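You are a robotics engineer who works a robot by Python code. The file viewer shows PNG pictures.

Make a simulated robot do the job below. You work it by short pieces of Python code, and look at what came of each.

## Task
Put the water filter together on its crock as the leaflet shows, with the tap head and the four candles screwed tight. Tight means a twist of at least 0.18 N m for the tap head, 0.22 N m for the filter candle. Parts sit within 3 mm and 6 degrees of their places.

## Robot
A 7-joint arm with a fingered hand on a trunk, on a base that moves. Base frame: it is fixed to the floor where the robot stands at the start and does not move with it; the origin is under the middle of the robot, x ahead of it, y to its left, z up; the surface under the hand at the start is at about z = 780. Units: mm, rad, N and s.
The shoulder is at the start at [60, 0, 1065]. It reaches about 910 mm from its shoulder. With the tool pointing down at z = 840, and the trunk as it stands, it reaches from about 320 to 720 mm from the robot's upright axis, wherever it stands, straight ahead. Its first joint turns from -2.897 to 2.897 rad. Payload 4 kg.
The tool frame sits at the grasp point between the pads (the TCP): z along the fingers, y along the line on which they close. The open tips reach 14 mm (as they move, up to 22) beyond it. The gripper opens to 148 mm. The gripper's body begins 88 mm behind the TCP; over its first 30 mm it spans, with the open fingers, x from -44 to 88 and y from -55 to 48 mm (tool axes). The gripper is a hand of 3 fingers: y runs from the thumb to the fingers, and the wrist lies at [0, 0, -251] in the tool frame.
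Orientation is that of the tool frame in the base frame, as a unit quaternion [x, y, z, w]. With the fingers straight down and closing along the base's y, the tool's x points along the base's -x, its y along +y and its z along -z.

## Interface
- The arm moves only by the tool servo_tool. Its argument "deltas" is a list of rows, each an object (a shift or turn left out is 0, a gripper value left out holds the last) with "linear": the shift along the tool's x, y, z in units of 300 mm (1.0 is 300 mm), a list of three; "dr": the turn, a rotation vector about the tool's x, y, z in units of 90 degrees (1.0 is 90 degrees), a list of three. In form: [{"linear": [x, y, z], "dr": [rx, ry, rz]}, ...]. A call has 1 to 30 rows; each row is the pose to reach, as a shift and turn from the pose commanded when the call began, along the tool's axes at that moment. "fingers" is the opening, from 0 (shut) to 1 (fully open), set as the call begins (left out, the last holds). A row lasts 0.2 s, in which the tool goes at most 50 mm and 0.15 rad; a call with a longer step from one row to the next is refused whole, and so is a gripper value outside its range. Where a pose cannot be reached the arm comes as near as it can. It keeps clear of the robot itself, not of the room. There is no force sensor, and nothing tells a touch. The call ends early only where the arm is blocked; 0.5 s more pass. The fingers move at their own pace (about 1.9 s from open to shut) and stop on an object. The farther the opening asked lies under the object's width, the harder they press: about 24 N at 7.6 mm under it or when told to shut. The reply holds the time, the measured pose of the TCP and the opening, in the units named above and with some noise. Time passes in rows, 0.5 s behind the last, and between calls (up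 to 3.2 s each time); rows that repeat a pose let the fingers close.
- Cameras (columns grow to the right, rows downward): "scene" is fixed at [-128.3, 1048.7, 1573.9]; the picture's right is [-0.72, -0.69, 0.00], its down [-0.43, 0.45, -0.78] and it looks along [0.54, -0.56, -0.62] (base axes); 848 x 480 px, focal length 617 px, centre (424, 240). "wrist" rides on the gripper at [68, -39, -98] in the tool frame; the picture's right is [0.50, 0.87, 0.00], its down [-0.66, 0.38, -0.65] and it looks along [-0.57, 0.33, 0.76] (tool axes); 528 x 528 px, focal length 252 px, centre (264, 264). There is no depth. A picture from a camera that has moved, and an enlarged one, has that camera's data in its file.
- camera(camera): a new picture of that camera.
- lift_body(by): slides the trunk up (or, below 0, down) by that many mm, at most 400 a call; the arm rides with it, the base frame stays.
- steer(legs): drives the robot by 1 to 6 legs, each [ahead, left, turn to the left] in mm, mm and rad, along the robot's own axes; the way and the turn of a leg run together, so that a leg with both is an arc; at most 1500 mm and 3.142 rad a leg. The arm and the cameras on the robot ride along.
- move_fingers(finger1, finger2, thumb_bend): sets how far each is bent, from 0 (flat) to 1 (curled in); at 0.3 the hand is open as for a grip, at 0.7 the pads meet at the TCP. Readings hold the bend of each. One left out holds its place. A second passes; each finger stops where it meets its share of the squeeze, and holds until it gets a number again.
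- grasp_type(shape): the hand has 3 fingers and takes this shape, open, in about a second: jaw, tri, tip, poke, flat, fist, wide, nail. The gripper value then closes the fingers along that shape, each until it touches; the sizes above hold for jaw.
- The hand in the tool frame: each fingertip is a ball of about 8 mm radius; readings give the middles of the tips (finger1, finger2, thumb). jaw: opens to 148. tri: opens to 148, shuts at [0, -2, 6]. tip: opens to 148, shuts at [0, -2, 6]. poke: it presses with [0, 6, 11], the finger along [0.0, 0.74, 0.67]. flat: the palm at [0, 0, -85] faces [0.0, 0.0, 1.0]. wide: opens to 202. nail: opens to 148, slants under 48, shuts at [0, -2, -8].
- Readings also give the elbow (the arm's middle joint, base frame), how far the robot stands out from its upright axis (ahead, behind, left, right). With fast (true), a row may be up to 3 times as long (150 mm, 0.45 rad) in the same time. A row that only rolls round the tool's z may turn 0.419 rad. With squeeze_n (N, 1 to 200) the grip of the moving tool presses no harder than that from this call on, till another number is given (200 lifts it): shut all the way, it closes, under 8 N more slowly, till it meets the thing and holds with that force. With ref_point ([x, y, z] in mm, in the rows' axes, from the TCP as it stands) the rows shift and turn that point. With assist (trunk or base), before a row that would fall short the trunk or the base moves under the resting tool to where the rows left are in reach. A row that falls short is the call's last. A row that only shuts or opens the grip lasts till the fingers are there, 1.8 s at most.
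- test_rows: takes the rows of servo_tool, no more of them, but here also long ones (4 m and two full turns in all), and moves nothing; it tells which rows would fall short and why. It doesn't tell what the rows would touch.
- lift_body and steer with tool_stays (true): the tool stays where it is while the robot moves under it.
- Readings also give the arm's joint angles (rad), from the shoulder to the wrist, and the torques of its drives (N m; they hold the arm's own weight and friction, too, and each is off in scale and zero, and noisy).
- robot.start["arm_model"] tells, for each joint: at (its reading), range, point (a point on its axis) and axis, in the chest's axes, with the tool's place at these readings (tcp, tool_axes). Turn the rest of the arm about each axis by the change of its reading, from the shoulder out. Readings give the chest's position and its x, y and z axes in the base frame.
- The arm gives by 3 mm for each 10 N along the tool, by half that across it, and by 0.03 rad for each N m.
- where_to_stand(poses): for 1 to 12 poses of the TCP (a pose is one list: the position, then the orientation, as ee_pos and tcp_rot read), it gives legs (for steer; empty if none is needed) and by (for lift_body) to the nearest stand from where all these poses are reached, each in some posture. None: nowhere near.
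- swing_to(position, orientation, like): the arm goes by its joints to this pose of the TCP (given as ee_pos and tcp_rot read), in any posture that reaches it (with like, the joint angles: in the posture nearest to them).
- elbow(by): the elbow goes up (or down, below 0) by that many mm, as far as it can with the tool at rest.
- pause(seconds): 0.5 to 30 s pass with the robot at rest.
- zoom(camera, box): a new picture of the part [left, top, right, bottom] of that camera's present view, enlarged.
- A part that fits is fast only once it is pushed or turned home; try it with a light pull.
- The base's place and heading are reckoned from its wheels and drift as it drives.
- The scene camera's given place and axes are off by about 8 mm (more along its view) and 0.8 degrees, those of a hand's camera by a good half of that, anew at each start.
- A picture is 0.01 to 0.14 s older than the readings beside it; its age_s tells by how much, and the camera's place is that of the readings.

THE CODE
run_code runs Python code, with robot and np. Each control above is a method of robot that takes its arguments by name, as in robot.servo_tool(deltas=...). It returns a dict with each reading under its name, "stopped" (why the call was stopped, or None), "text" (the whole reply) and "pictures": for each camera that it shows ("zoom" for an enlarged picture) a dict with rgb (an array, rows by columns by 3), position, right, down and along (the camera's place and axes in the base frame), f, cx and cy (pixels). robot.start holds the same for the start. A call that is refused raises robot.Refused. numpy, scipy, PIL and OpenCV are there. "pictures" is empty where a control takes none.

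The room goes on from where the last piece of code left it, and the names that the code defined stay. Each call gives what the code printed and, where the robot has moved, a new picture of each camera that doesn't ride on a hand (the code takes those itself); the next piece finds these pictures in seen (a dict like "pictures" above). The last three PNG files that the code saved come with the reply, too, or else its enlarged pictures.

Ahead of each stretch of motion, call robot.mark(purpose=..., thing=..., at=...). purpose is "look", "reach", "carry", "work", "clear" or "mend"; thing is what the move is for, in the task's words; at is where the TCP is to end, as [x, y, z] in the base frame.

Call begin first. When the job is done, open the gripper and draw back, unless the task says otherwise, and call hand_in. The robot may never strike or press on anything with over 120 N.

Request:
begin()

```text
The code runs in /workdir/runs/start0.
time_s: 0.0
ee_pos: [463.9, 62.7, 1133.0]
tcp_rot: [0.0, 1.0, 0.0, 0.0]
width: 148.0
shape: jaw
bend: [0.3, 0.3, 0.3]
fingertips: [[70.9, 41.6, 6.2], [-71.2, 41.4, 5.8], [-0.3, -82.0, 6.4]]
joint angles: [0.15, 0.148, 0.344, 1.573, -0.051, 1.431, -1.374]
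joint torques: [-0.19, -9.89, 0.9, -6.31, -0.08, 0.05, -0.01]
elbow: [147.4, 1.2, 1394.7]
trunk travel left (down, up): [-500.0, 90.0]
robot x, y, heading: [1.6, -1.1, -0.003]
stands out: [547.0, 285.0, 339.0, 261.0]
chest position: [0.5, -0.1, 1065.4]
chest axes: [[1.0, 0.0, 0.0], [0.0, 1.0, -0.0001], [0.0, 0.0001, 1.0]]
at 0 s; pictures: scene
```

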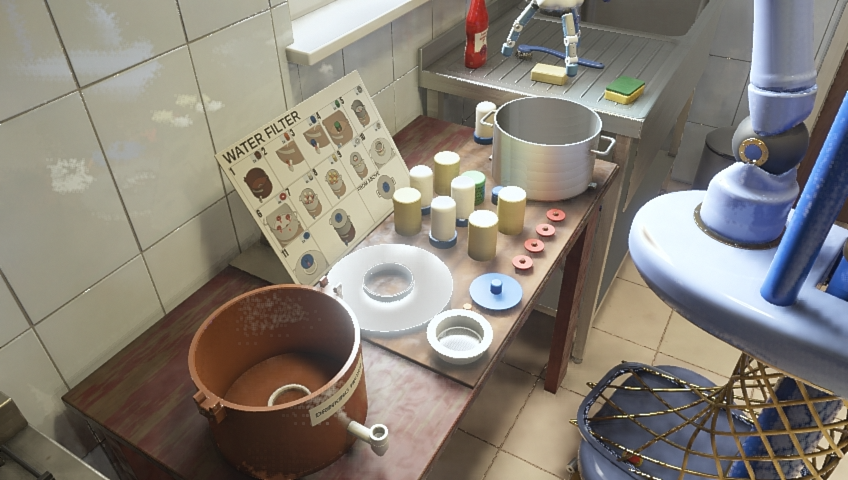

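```python
from PIL import Image
import json
def save(p,name):
    Image.fromarray(p['rgb']).save(name)
print(robot.start.keys())
print(robot.start['arm_model'])
r=robot.zoom(camera='scene',box=[205,60,425,300]); save(r['pictures']['zoom'],'a.png'); print(r['pictures']['zoom']['rgb'].shape)
r=robot.zoom(camera='scene',box=[370,80,630,280]); save(r['pictures']['zoom'],'b.png')
r=robot.camera(camera='wrist'); save(r['pictures']['wrist'],'c.png'); print(r['text'])
```

```text
dict_keys(['stopped', 'text', 'time_s', 'ee_pos', 'tcp_rot', 'width', 'shape', 'bend', 'fingertips', 'joint angles', 'joint torques', 'elbow', 'trunk travel left (down, up)', 'robot x, y, heading', 'stands out', 'chest position', 'chest axes', 'pictures', 'arm_model'])
{'at': [0.14975, 0.14765, 0.34366, 1.57219, -0.05009, 1.43047, -1.3734], 'range': [[-2.86234, 2.86234], [-1.46608, 2.05949], [-2.56563, 2.56563], [0.03491, 2.56563], [-2.86234, 2.86234], [-2.00713, 2.00713], [-3.00197, 3.00197]], 'point': [[60.0, -0.1, -161.7], [60.0, -0.1, 0.2], [74.6, -2.3, 100.1], [144.3, -0.4, 328.1], [250.2, 18.9, 349.7], [463.7, 61.6, 319.0], [463.7, 61.6, 249.0]], 'axis': [[0.0, 0.0001, -1.0], [0.1492, 0.9888, 0.0001], [0.1454, -0.022, 0.9891], [-0.189, 0.9807, 0.0496], [0.9709, 0.1942, -0.1399], [-0.1961, 0.9806, 0.0], [0.0001, 0.0, -1.0]], 'slides': [False, False, False, False, False, False, False], 'tcp': [463.7, 61.6, 68.3], 'tool_axes': [[-1.0, 0.0, -0.0001], [0.0, 1.0, 0.0], [0.0001, 0.0, -1.0]]}
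(480, 848, 3)
taken
at 0 s; pictures: a.png, b.png, c.png
```

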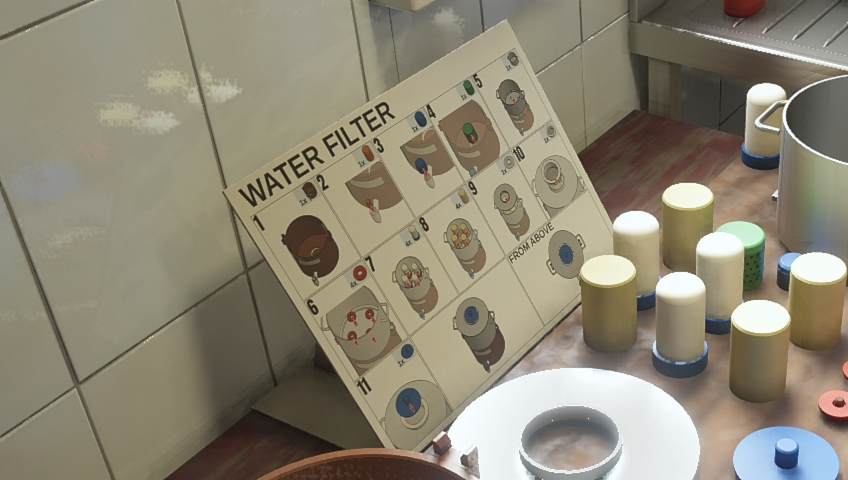

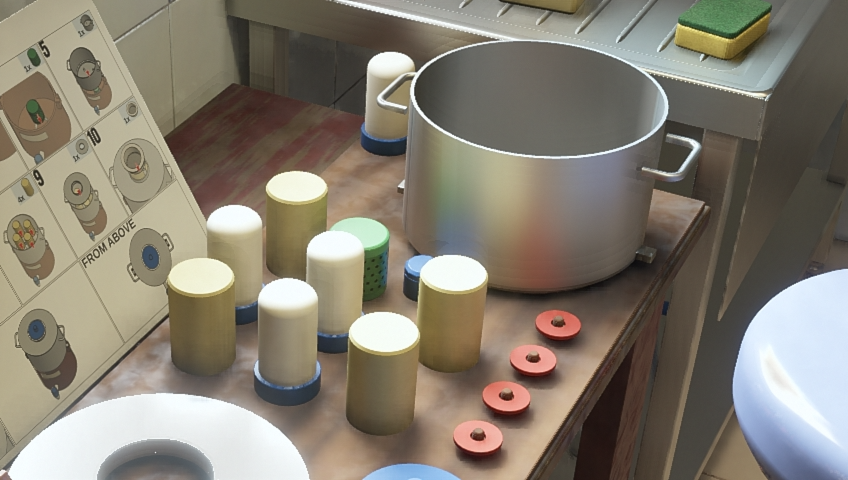

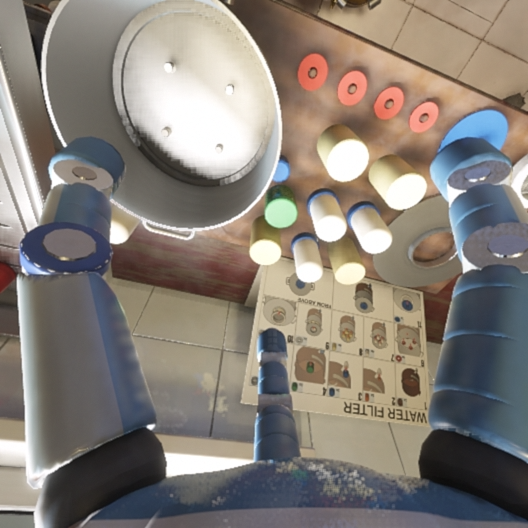

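```python
import cv2
def Z(cam,box,name=None,rot=0):
    r=robot.zoom(camera=cam,box=[float(b) for b in box]); p=r['pictures']['zoom']
    if name:
        im=p['rgb']
        if rot: im=np.rot90(im,rot)
        Image.fromarray(im).save(name)
    return p
W0=r['pictures']['wrist']
S0=robot.camera(camera='scene')['pictures']['scene']
print({k:v for k,v in W0.items() if k!='rgb'})
print({k:v for k,v in S0.items() if k!='rgb'})
p=Z('wrist',[240,250,440,450],'a.png',2)
print({k:v for k,v in p.items() if k!='rgb'},p['rgb'].shape)
p=Z('scene',[220,120,340,200],'b.png')
p=Z('scene',[285,85,405,165],'c.png')
```

```text
{'position': array([ 395.4,   24.5, 1230.3]), 'right': array([-4.998e-01,  8.661e-01, -6.000e-04]), 'down': array([0.6557, 0.3788, 0.6532]), 'along': array([ 0.566 ,  0.326 , -0.7572]), 'f': 252.4, 'cx': 264.0, 'cy': 264.0, 'age_s': 0.025}
{'position': array([-128.3, 1048.7, 1573.9]), 'right': array([-0.719, -0.695,  0.   ]), 'down': array([-0.4318,  0.4468, -0.7836]), 'along': array([ 0.5446, -0.5634, -0.6213]), 'f': 617.0, 'cx': 424.0, 'cy': 240.0, 'age_s': 0.029}
{'position': array([ 395.4,   24.5, 1230.3]), 'right': array([-4.998e-01,  8.661e-01, -6.000e-04]), 'down': array([0.6557, 0.3788, 0.6532]), 'along': array([ 0.566 ,  0.326 , -0.7572]), 'f': 666.3, 'cx': 63.4, 'cy': 37.0, 'age_s': 0.025} (528, 528, 3)
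at 0 s; pictures: a.png, b.png, c.png
```

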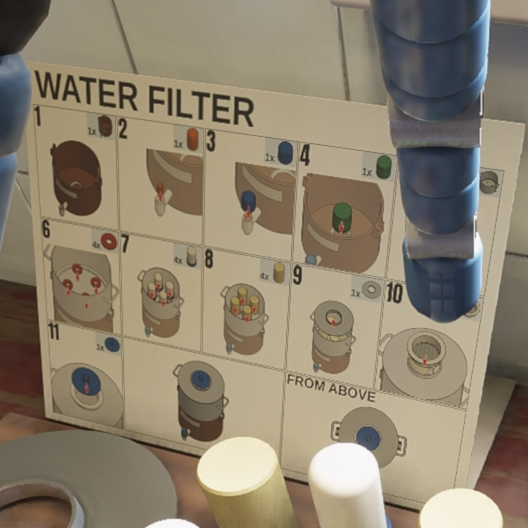

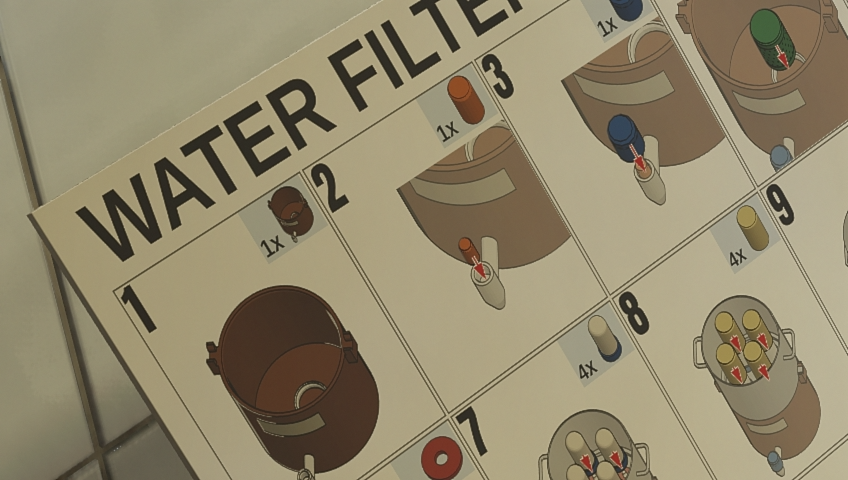

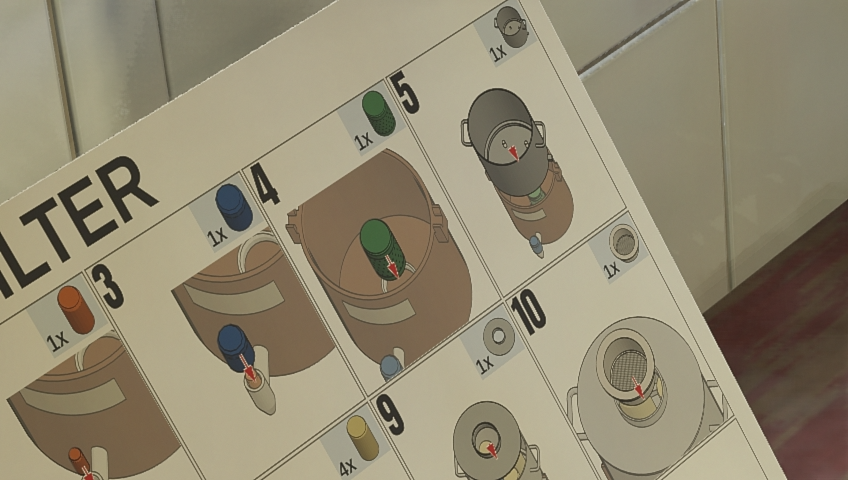

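```python
def mosaic(cam,box,scale=6):
    # returns image of the box at given scale
    l,t,r_,b=box
    Wd,Ht=(848,480) if cam=='scene' else (528,528)
    w,h=Wd/scale,Ht/scale
    out=np.zeros((int((b-t)*scale),int((r_-l)*scale),3),np.uint8)
    base=robot.camera(camera=cam)['pictures'][cam]
    y=t
    while y<b:
        x=l
        while x<r_:
            xx=min(x,Wd-w); yy=min(y,Ht-h)
            p=Z(cam,[xx,yy,xx+w,yy+h])
            s=p['f']/base['f']
            # zoom px u = (U-cx0)*s+cx
            M=np.array([[scale/s,0,(base['cx']-p['cx']/s-l)*scale],[0,scale/s,(base['cy']-p['cy']/s-t)*scale]])
            wi=cv2.warpAffine(p['rgb'],M,(out.shape[1],out.shape[0]))
            m=cv2.warpAffine(np.ones(p['rgb'].shape[:2],np.uint8)*255,M,(out.shape[1],out.shape[0]))>254
            out[m]=wi[m]
            x+=w-3
        y+=h-3
    return out
L=mosaic('scene',[205,60,435,300])
src=(np.float32([[215.5,156],[357,70],[422,190],[301,290]])-[205,60])*6
H=cv2.getPerspectiveTransform(np.float32(src),np.float32([[0,0],[1400,0],[1400,1100],[0,1100]]))
Lr=cv2.warpPerspective(L,H,(1400,1150),flags=cv2.INTER_CUBIC)
Image.fromarray(Lr).save('a.png')
```

```text
at 0 s; pictures: a.png
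```

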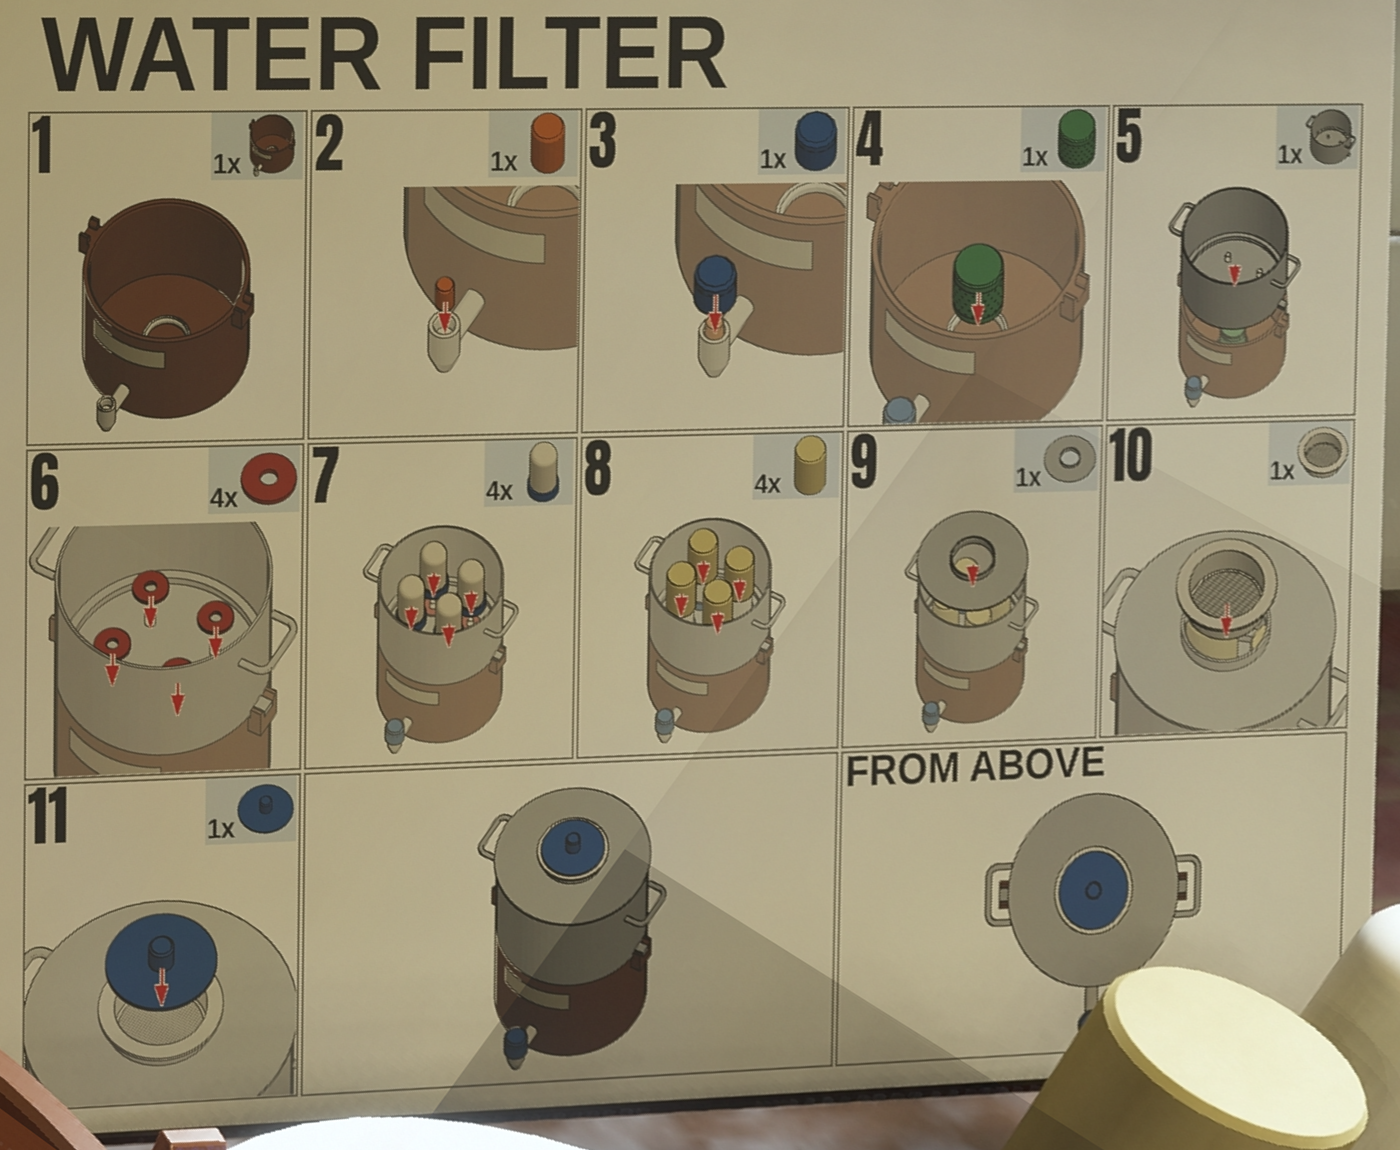

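```python
A=mosaic('scene',[310,230,540,380]); Image.fromarray(A).save('a.png')
B=mosaic('scene',[180,270,410,480]); Image.fromarray(B).save('b.png')
C=mosaic('scene',[380,85,630,280]); Image.fromarray(C).save('c.png')
```

```text
at 0 s; pictures: a.png, b.png, c.png
```

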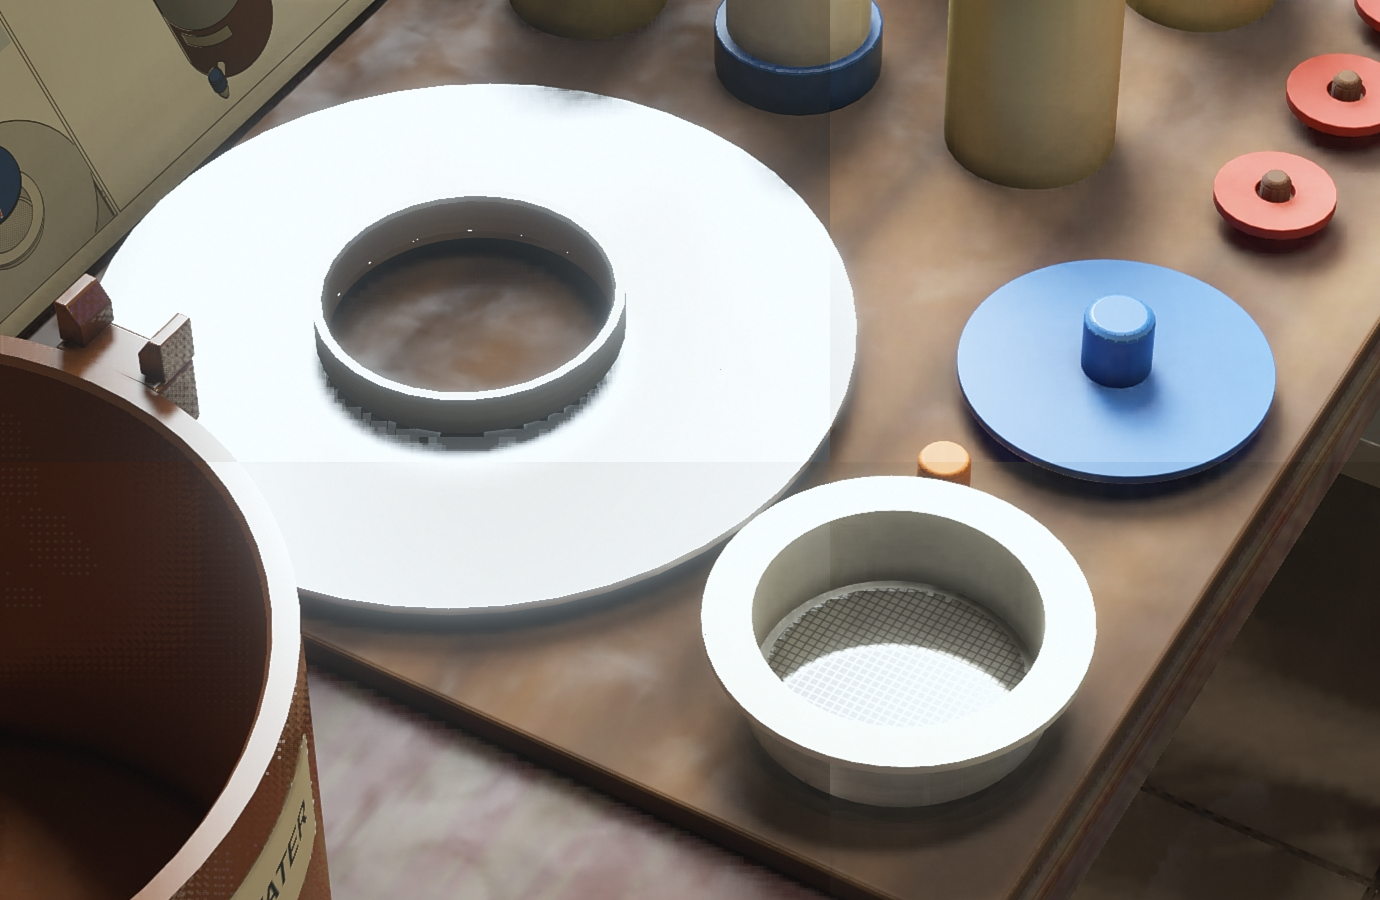

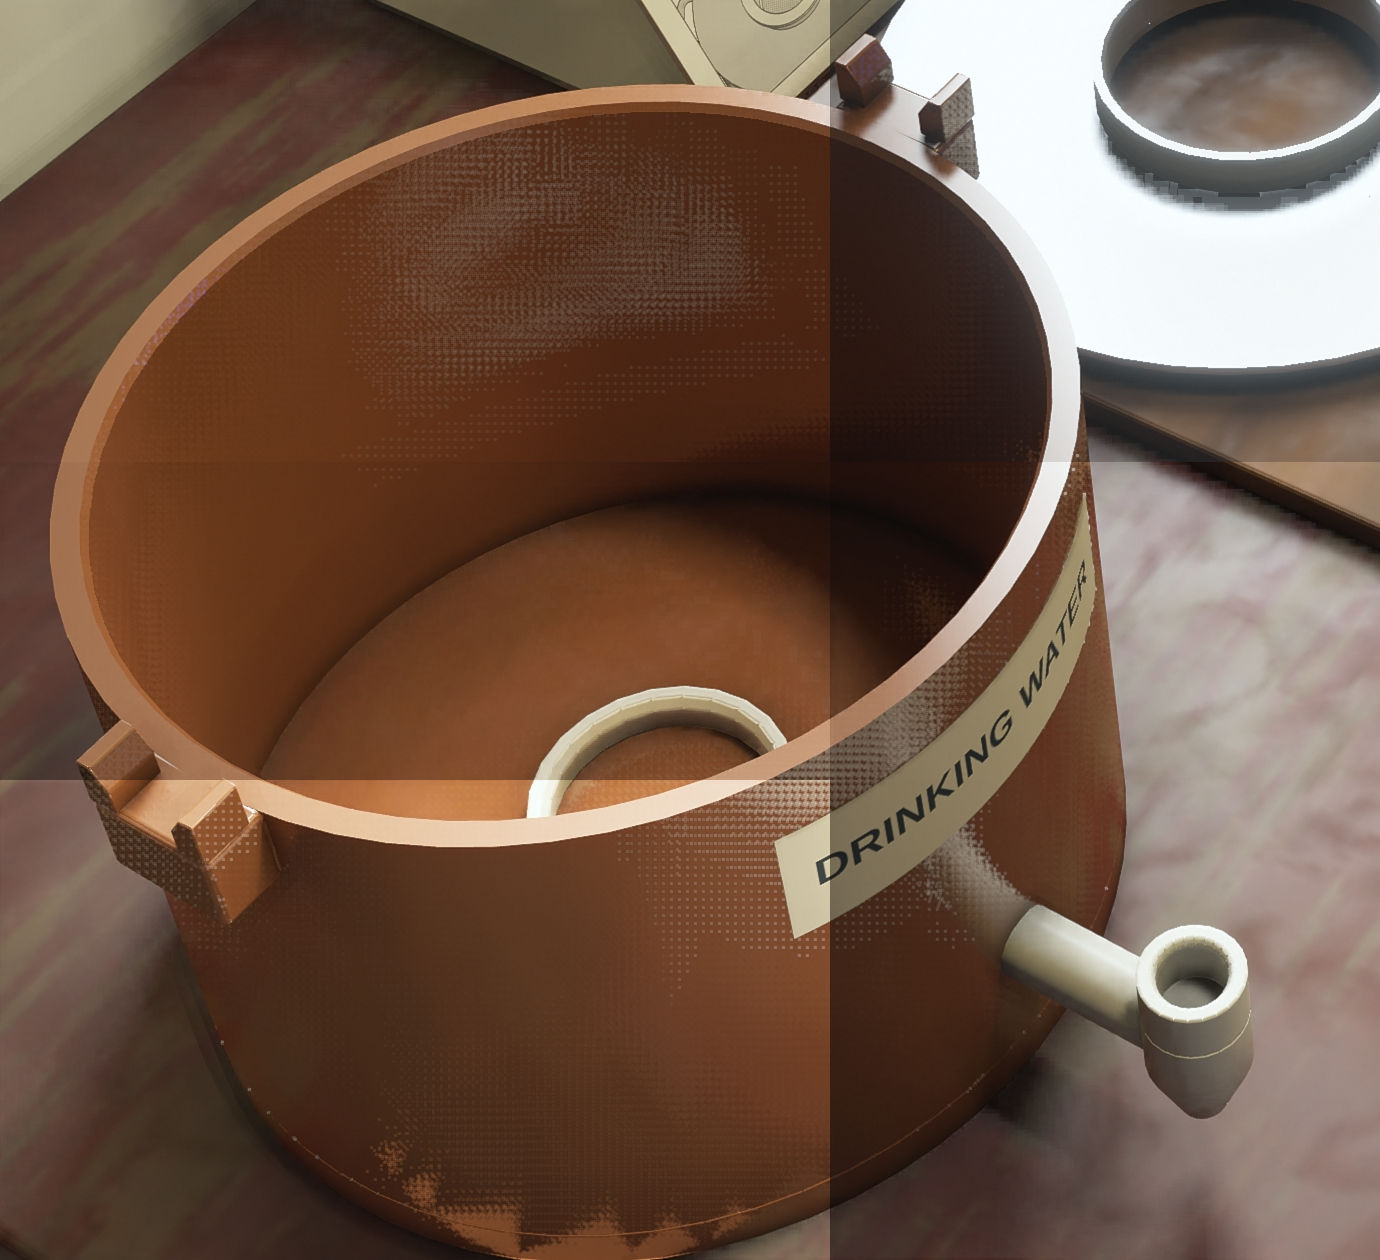

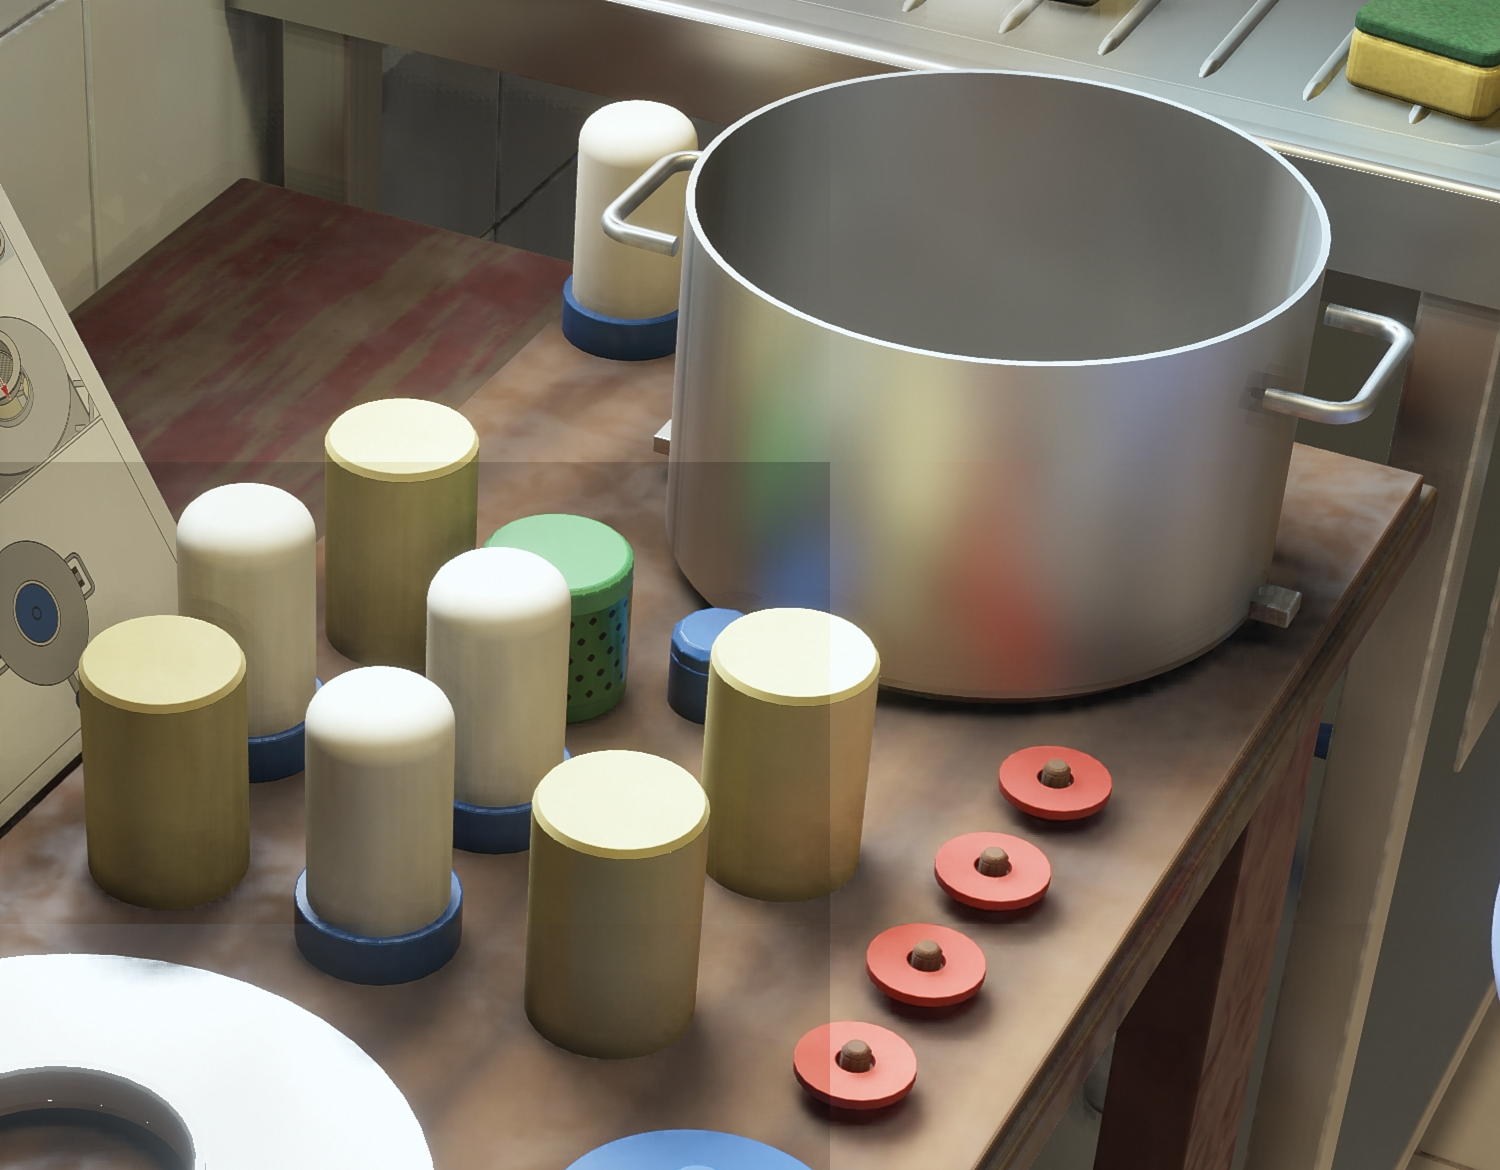

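```python
Wm=mosaic('wrist',[0,0,528,330],3); Image.fromarray(Wm).save('a.png')
def ray(p,u,v):
    d=p['along']+p['right']*(u-p['cx'])/p['f']+p['down']*(v-p['cy'])/p['f']
    return d/np.linalg.norm(d)
def onz(p,u,v,z):
    d=ray(p,u,v); return p['position']+d*(z-p['position'][2])/d[2]
def proj(p,X):
    X=np.asarray(X,float)-p['position']
    zz=X@p['along']
    return np.stack([p['cx']+p['f']*(X@p['right'])/zz,p['cy']+p['f']*(X@p['down'])/zz],-1)
def tri(obs):
    A=np.zeros((3,3));b=np.zeros(3)
    for p,u,v in obs:
        d=ray(p,u,v);M=np.eye(3)-np.outer(d,d);A+=M;b+=M@p['position']
    X=np.linalg.solve(A,b)
    return X,[np.linalg.norm(np.cross(X-p['position'],ray(p,u,v))) for p,u,v in obs]
np.set_printoptions(precision=1,suppress=True)
for (a,b),(u,v) in zip([(1056,768),(993,855),(927,948),(856,1048),(792,652),(620,798),(380,700),(400,437),(162,659)],[(313,72),(352,88),(389,103),(424,117),(349,160),(405,192),(376,240),(266,251),(349,272)]):
    print(tri([(S0,380+a/6,85+b/6),(W0,u,v)]))
```

```text
(array([393.8,  97.3, 813.5]), [np.float64(9.326571860723247), np.float64(9.326571860723178)])
(array([380.8, 153.9, 812.8]), [np.float64(8.961657230307884), np.float64(8.961657230307889)])
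(array([367.3, 211.1, 812.7]), [np.float64(8.412288738043635), np.float64(8.41228873804356)])
(array([353.7, 268.7, 812.7]), [np.float64(7.968967106940635), np.float64(7.968967106940719)])
(array([447.9, 187.6, 878.3]), [np.float64(9.51187598225851), np.float64(9.511875982258655)])
(array([439.2, 290.9, 877.8]), [np.float64(7.194812827809296), np.float64(7.194812827809245)])
(array([521.8, 313.6, 885.2]), [np.float64(7.723622699783126), np.float64(7.7236226997832285)])
(array([644.4, 170.4, 870.5]), [np.float64(7.3865283043322725), np.float64(7.386528304332294)])
(array([604.6, 333.9, 873. ]), [np.float64(5.597313428947615), np.float64(5.597313428947562)])
at 0 s; pictures: a.png
```

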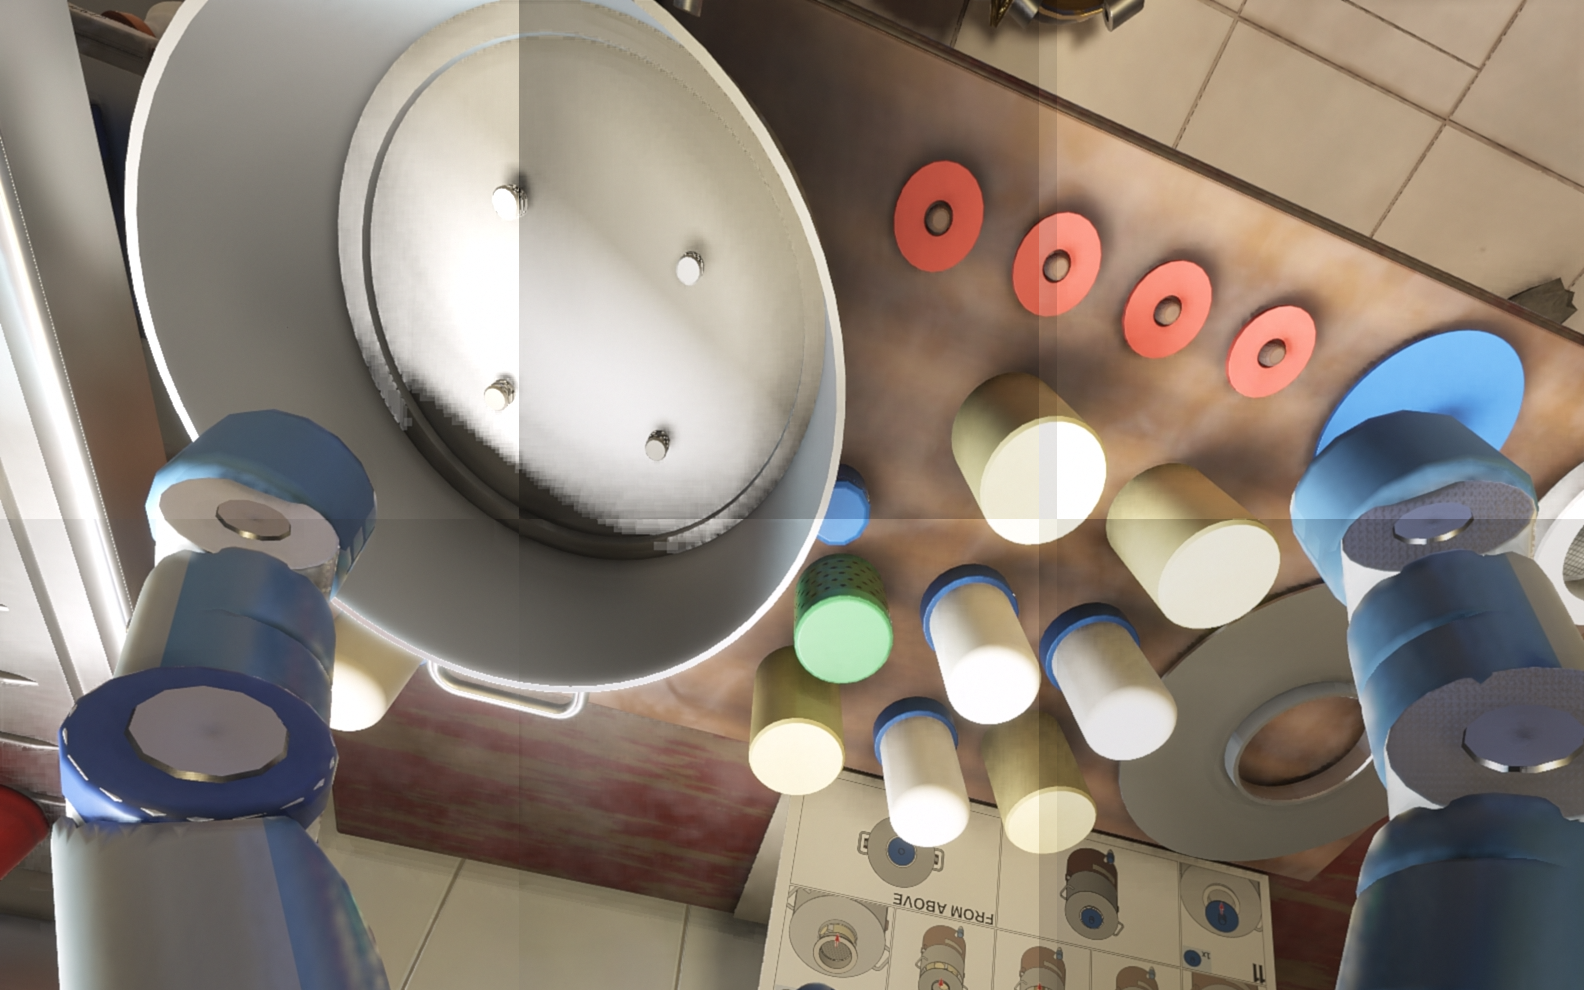

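```python
Z('scene',[470,0,630,90],'a.png')
Z('wrist',[0,100,200,300],'b.png')
Z('wrist',[180,310,380,510],'c.png')
for nm,(u,v),z in [('plug',(467.3,306.5),810),('strainer',(460,333.5),815),('cap',(496.5,283),815),('lid',(388.3,279.5),805),('tap',(378.8,432),840),('crock',(274,347),930),('pot',(548,121),930),('candle4',(486,107),885),('green',(473,176),850),('head',(499,190),820)]:
    print(nm,onz(S0,u,v,z))
```

```text
plug [356.2 438.2 810. ]
strainer [320.1 498.8 815. ]
cap [354.5 359.4 815. ]
lid [511.3 482.3 805. ]
tap [264.4 731.9 840. ]
crock [419.8 779.2 930. ]
pot [533.7 -32.2 930. ]
candle4 [732.7 -62.3 885. ]
green [585.2 157.3 850. ]
head [536.9 124.1 820. ]
at 0 s; pictures: a.png, b.png, c.png
```

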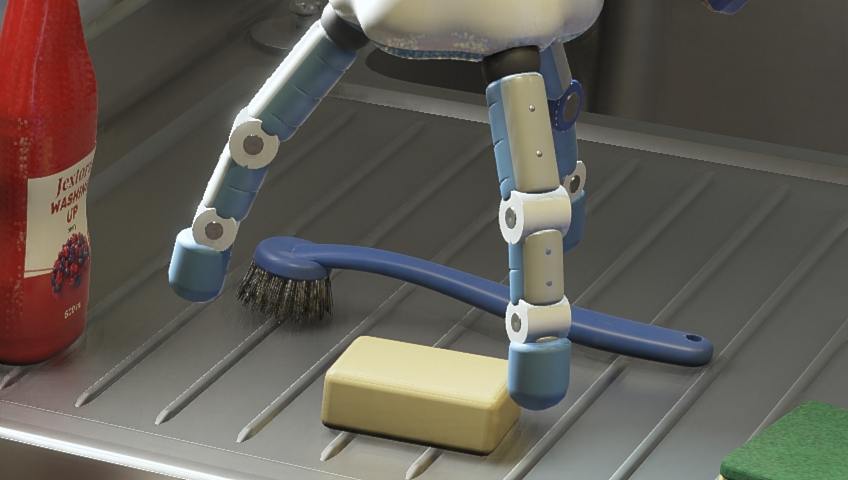

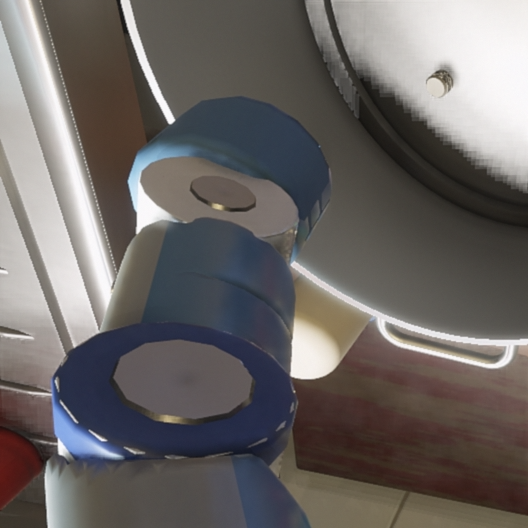

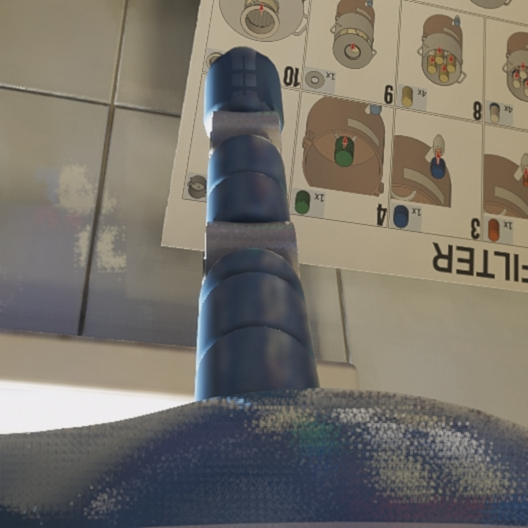

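```python
np.set_printoptions(precision=4,suppress=True)
for i in range(4):
    r=robot.camera(camera='wrist'); p=r['pictures']['wrist']
    print(r.keys() if i==0 else '',p['position'],p['right'],p['along'],r.get('ee_pos'))
np.set_printoptions(precision=1,suppress=True)
for nm,(u,v),z in [('edge1',(616,165),775),('edge2',(475,387),775),('edge3',(419,479),775),('far1',(420,115),775),('far2',(62,398),775),('disc',(629,235),880),('disc',(629,235),850),('disc2',(700,315),870),('base',(577,420),200),('base',(620,365),200),('leg',(552,392),0)]:
    print(nm,onz(S0,u,v,z))
Image.fromarray(mosaic('scene',[540,0,848,480],3)).save('a.png')
```

```text
dict_keys(['stopped', 'text', 'taken', 'pictures']) [ 395.4   24.5 1230.3] [-0.4998  0.8661 -0.0006] [ 0.566   0.326  -0.7572] None
 [ 395.4   24.5 1230.3] [-0.4998  0.8661 -0.0006] [ 0.566   0.326  -0.7572] None
 [ 395.4   24.5 1230.3] [-0.4998  0.8661 -0.0006] [ 0.566   0.326  -0.7572] None
 [ 395.4   24.5 1230.3] [-0.4998  0.8661 -0.0006] [ 0.566   0.326  -0.7572] None
edge1 [ 438.7 -217.9  775. ]
edge2 [249.7 540.1 775. ]
edge3 [202.7 716.4 775. ]
far1 [971.5 -72.9 775. ]
far2 [ 703.6 1008.6  775. ]
disc [220.6 148.3 880. ]
disc [235.7 109.4 850. ]
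disc2 [ 39.2 243.2 870. ]
base [260.2  70.1 200. ]
base [ 274.5 -173.   200. ]
leg [ 430.4 -106.1    0. ]
at 0 s; pictures: a.png
```

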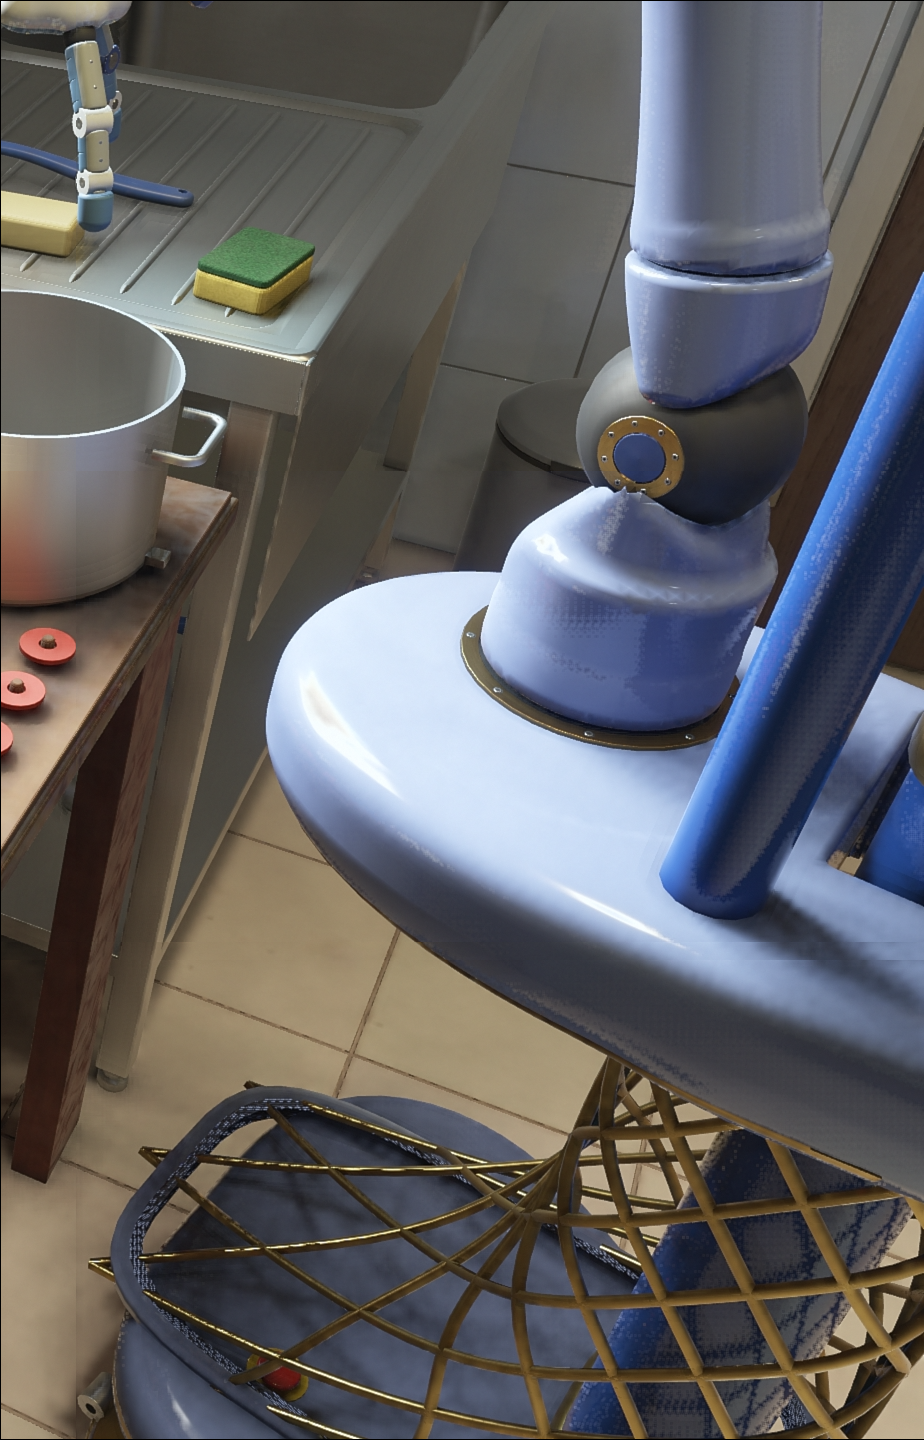

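```python
import time
from scipy.spatial.transform import Rotation as Rot
from scipy.optimize import least_squares
from scipy.ndimage import map_coordinates, gaussian_filter, gaussian_filter1d
class View:
    def __init__(s,cam,scale=4,box=None,stand=0):
        s.cam=cam; s.stand=stand
        b=robot.camera(camera=cam)['pictures'][cam]; s.base=b
        s.pos=b['position'].copy(); R=np.stack([b['right'],b['down'],b['along']],1)
        U,_,Vt=np.linalg.svd(R); s.R=U@Vt
        s.f=b['f']; s.c=np.array([b['cx'],b['cy']]); s.Ht,s.Wd=b['rgb'].shape[:2]
        s.tiles=[]; s._add(b)
        if scale>1: s.cover(box or [0,0,s.Wd,s.Ht],scale)
    def _add(s,p):
        k=p['f']/s.f
        s.tiles.append(dict(rgb=p['rgb'],k=k,o=s.c-np.array([p['cx'],p['cy']])/k))
    def cover(s,box,scale):
        l,t,r_,b=box; w,h=s.Wd/scale,s.Ht/scale
        l=max(l,0);t=max(t,0);r_=min(r_,s.Wd);b=min(b,s.Ht)
        nx=max(1,int(np.ceil((r_-l-w)/(w*0.82)))+1); ny=max(1,int(np.ceil((b-t-h)/(h*0.82)))+1)
        xs=np.linspace(l,r_-w,nx) if nx>1 else [(l+r_-w)/2]
        ys=np.linspace(t,b-h,ny) if ny>1 else [(t+b-h)/2]
        for y in ys:
            for x in xs:
                x=np.clip(x,0,s.Wd-w); y=np.clip(y,0,s.Ht-h)
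                s._add(robot.zoom(camera=s.cam,box=[float(x),float(y),float(x+w),float(y+h)])['pictures']['zoom'])
    def best(s,uv,m):
        bi=None;bs=-1
        for T in s.tiles:
            w,h=s.Wd/T['k'],s.Ht/T['k']; q=uv-T['o']
            d=min(q[0],q[1],w-q[0],h-q[1])
            if d>m:
                sc=round(T['k'])*1000+d
                if sc>bs: bs=sc;bi=T
        return bi
    def render(s,box,k):
        l,t,r_,b=box; Wo,Ho=int((r_-l)*k),int((b-t)*k)
        out=np.zeros((Ho,Wo,3),np.uint8); score=np.full((Ho,Wo),-1.0,np.float32)
        uu=(np.arange(Wo)+.5)/k+l; vv=(np.arange(Ho)+.5)/k+t
        for T in s.tiles:
            w,h=s.Wd/T['k'],s.Ht/T['k']
            du=np.minimum(uu-T['o'][0],T['o'][0]+w-uu); dv=np.minimum(vv-T['o'][1],T['o'][1]+h-vv)
            if du.max()<0 or dv.max()<0: continue
            d=np.minimum(du[None,:],dv[:,None]); sc=np.where(d>0.3,round(T['k'])*1000+d,-2)
            m=sc>score
            if not m.any(): continue
            mx,my=np.meshgrid((uu-T['o'][0])*T['k']-.5,(vv-T['o'][1])*T['k']-.5)
            im=cv2.remap(T['rgb'],mx.astype(np.float32),my.astype(np.float32),cv2.INTER_LINEAR)
            out[m]=im[m]; score[m]=sc[m]
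        return out
t0=time.time()
V={}
V['s0']=View('scene',6,[170,50,640,480]); print(time.time()-t0,len(V['s0'].tiles))
V['w0']=View('wrist',5,[0,0,528,440]); print(time.time()-t0,len(V['w0'].tiles))
Image.fromarray(V['w0'].render([240,30,528,300],5)).save('a.png')
```

```text
30.19515109062195 29
51.632676124572754 31
at 0 s; pictures: a.png
```

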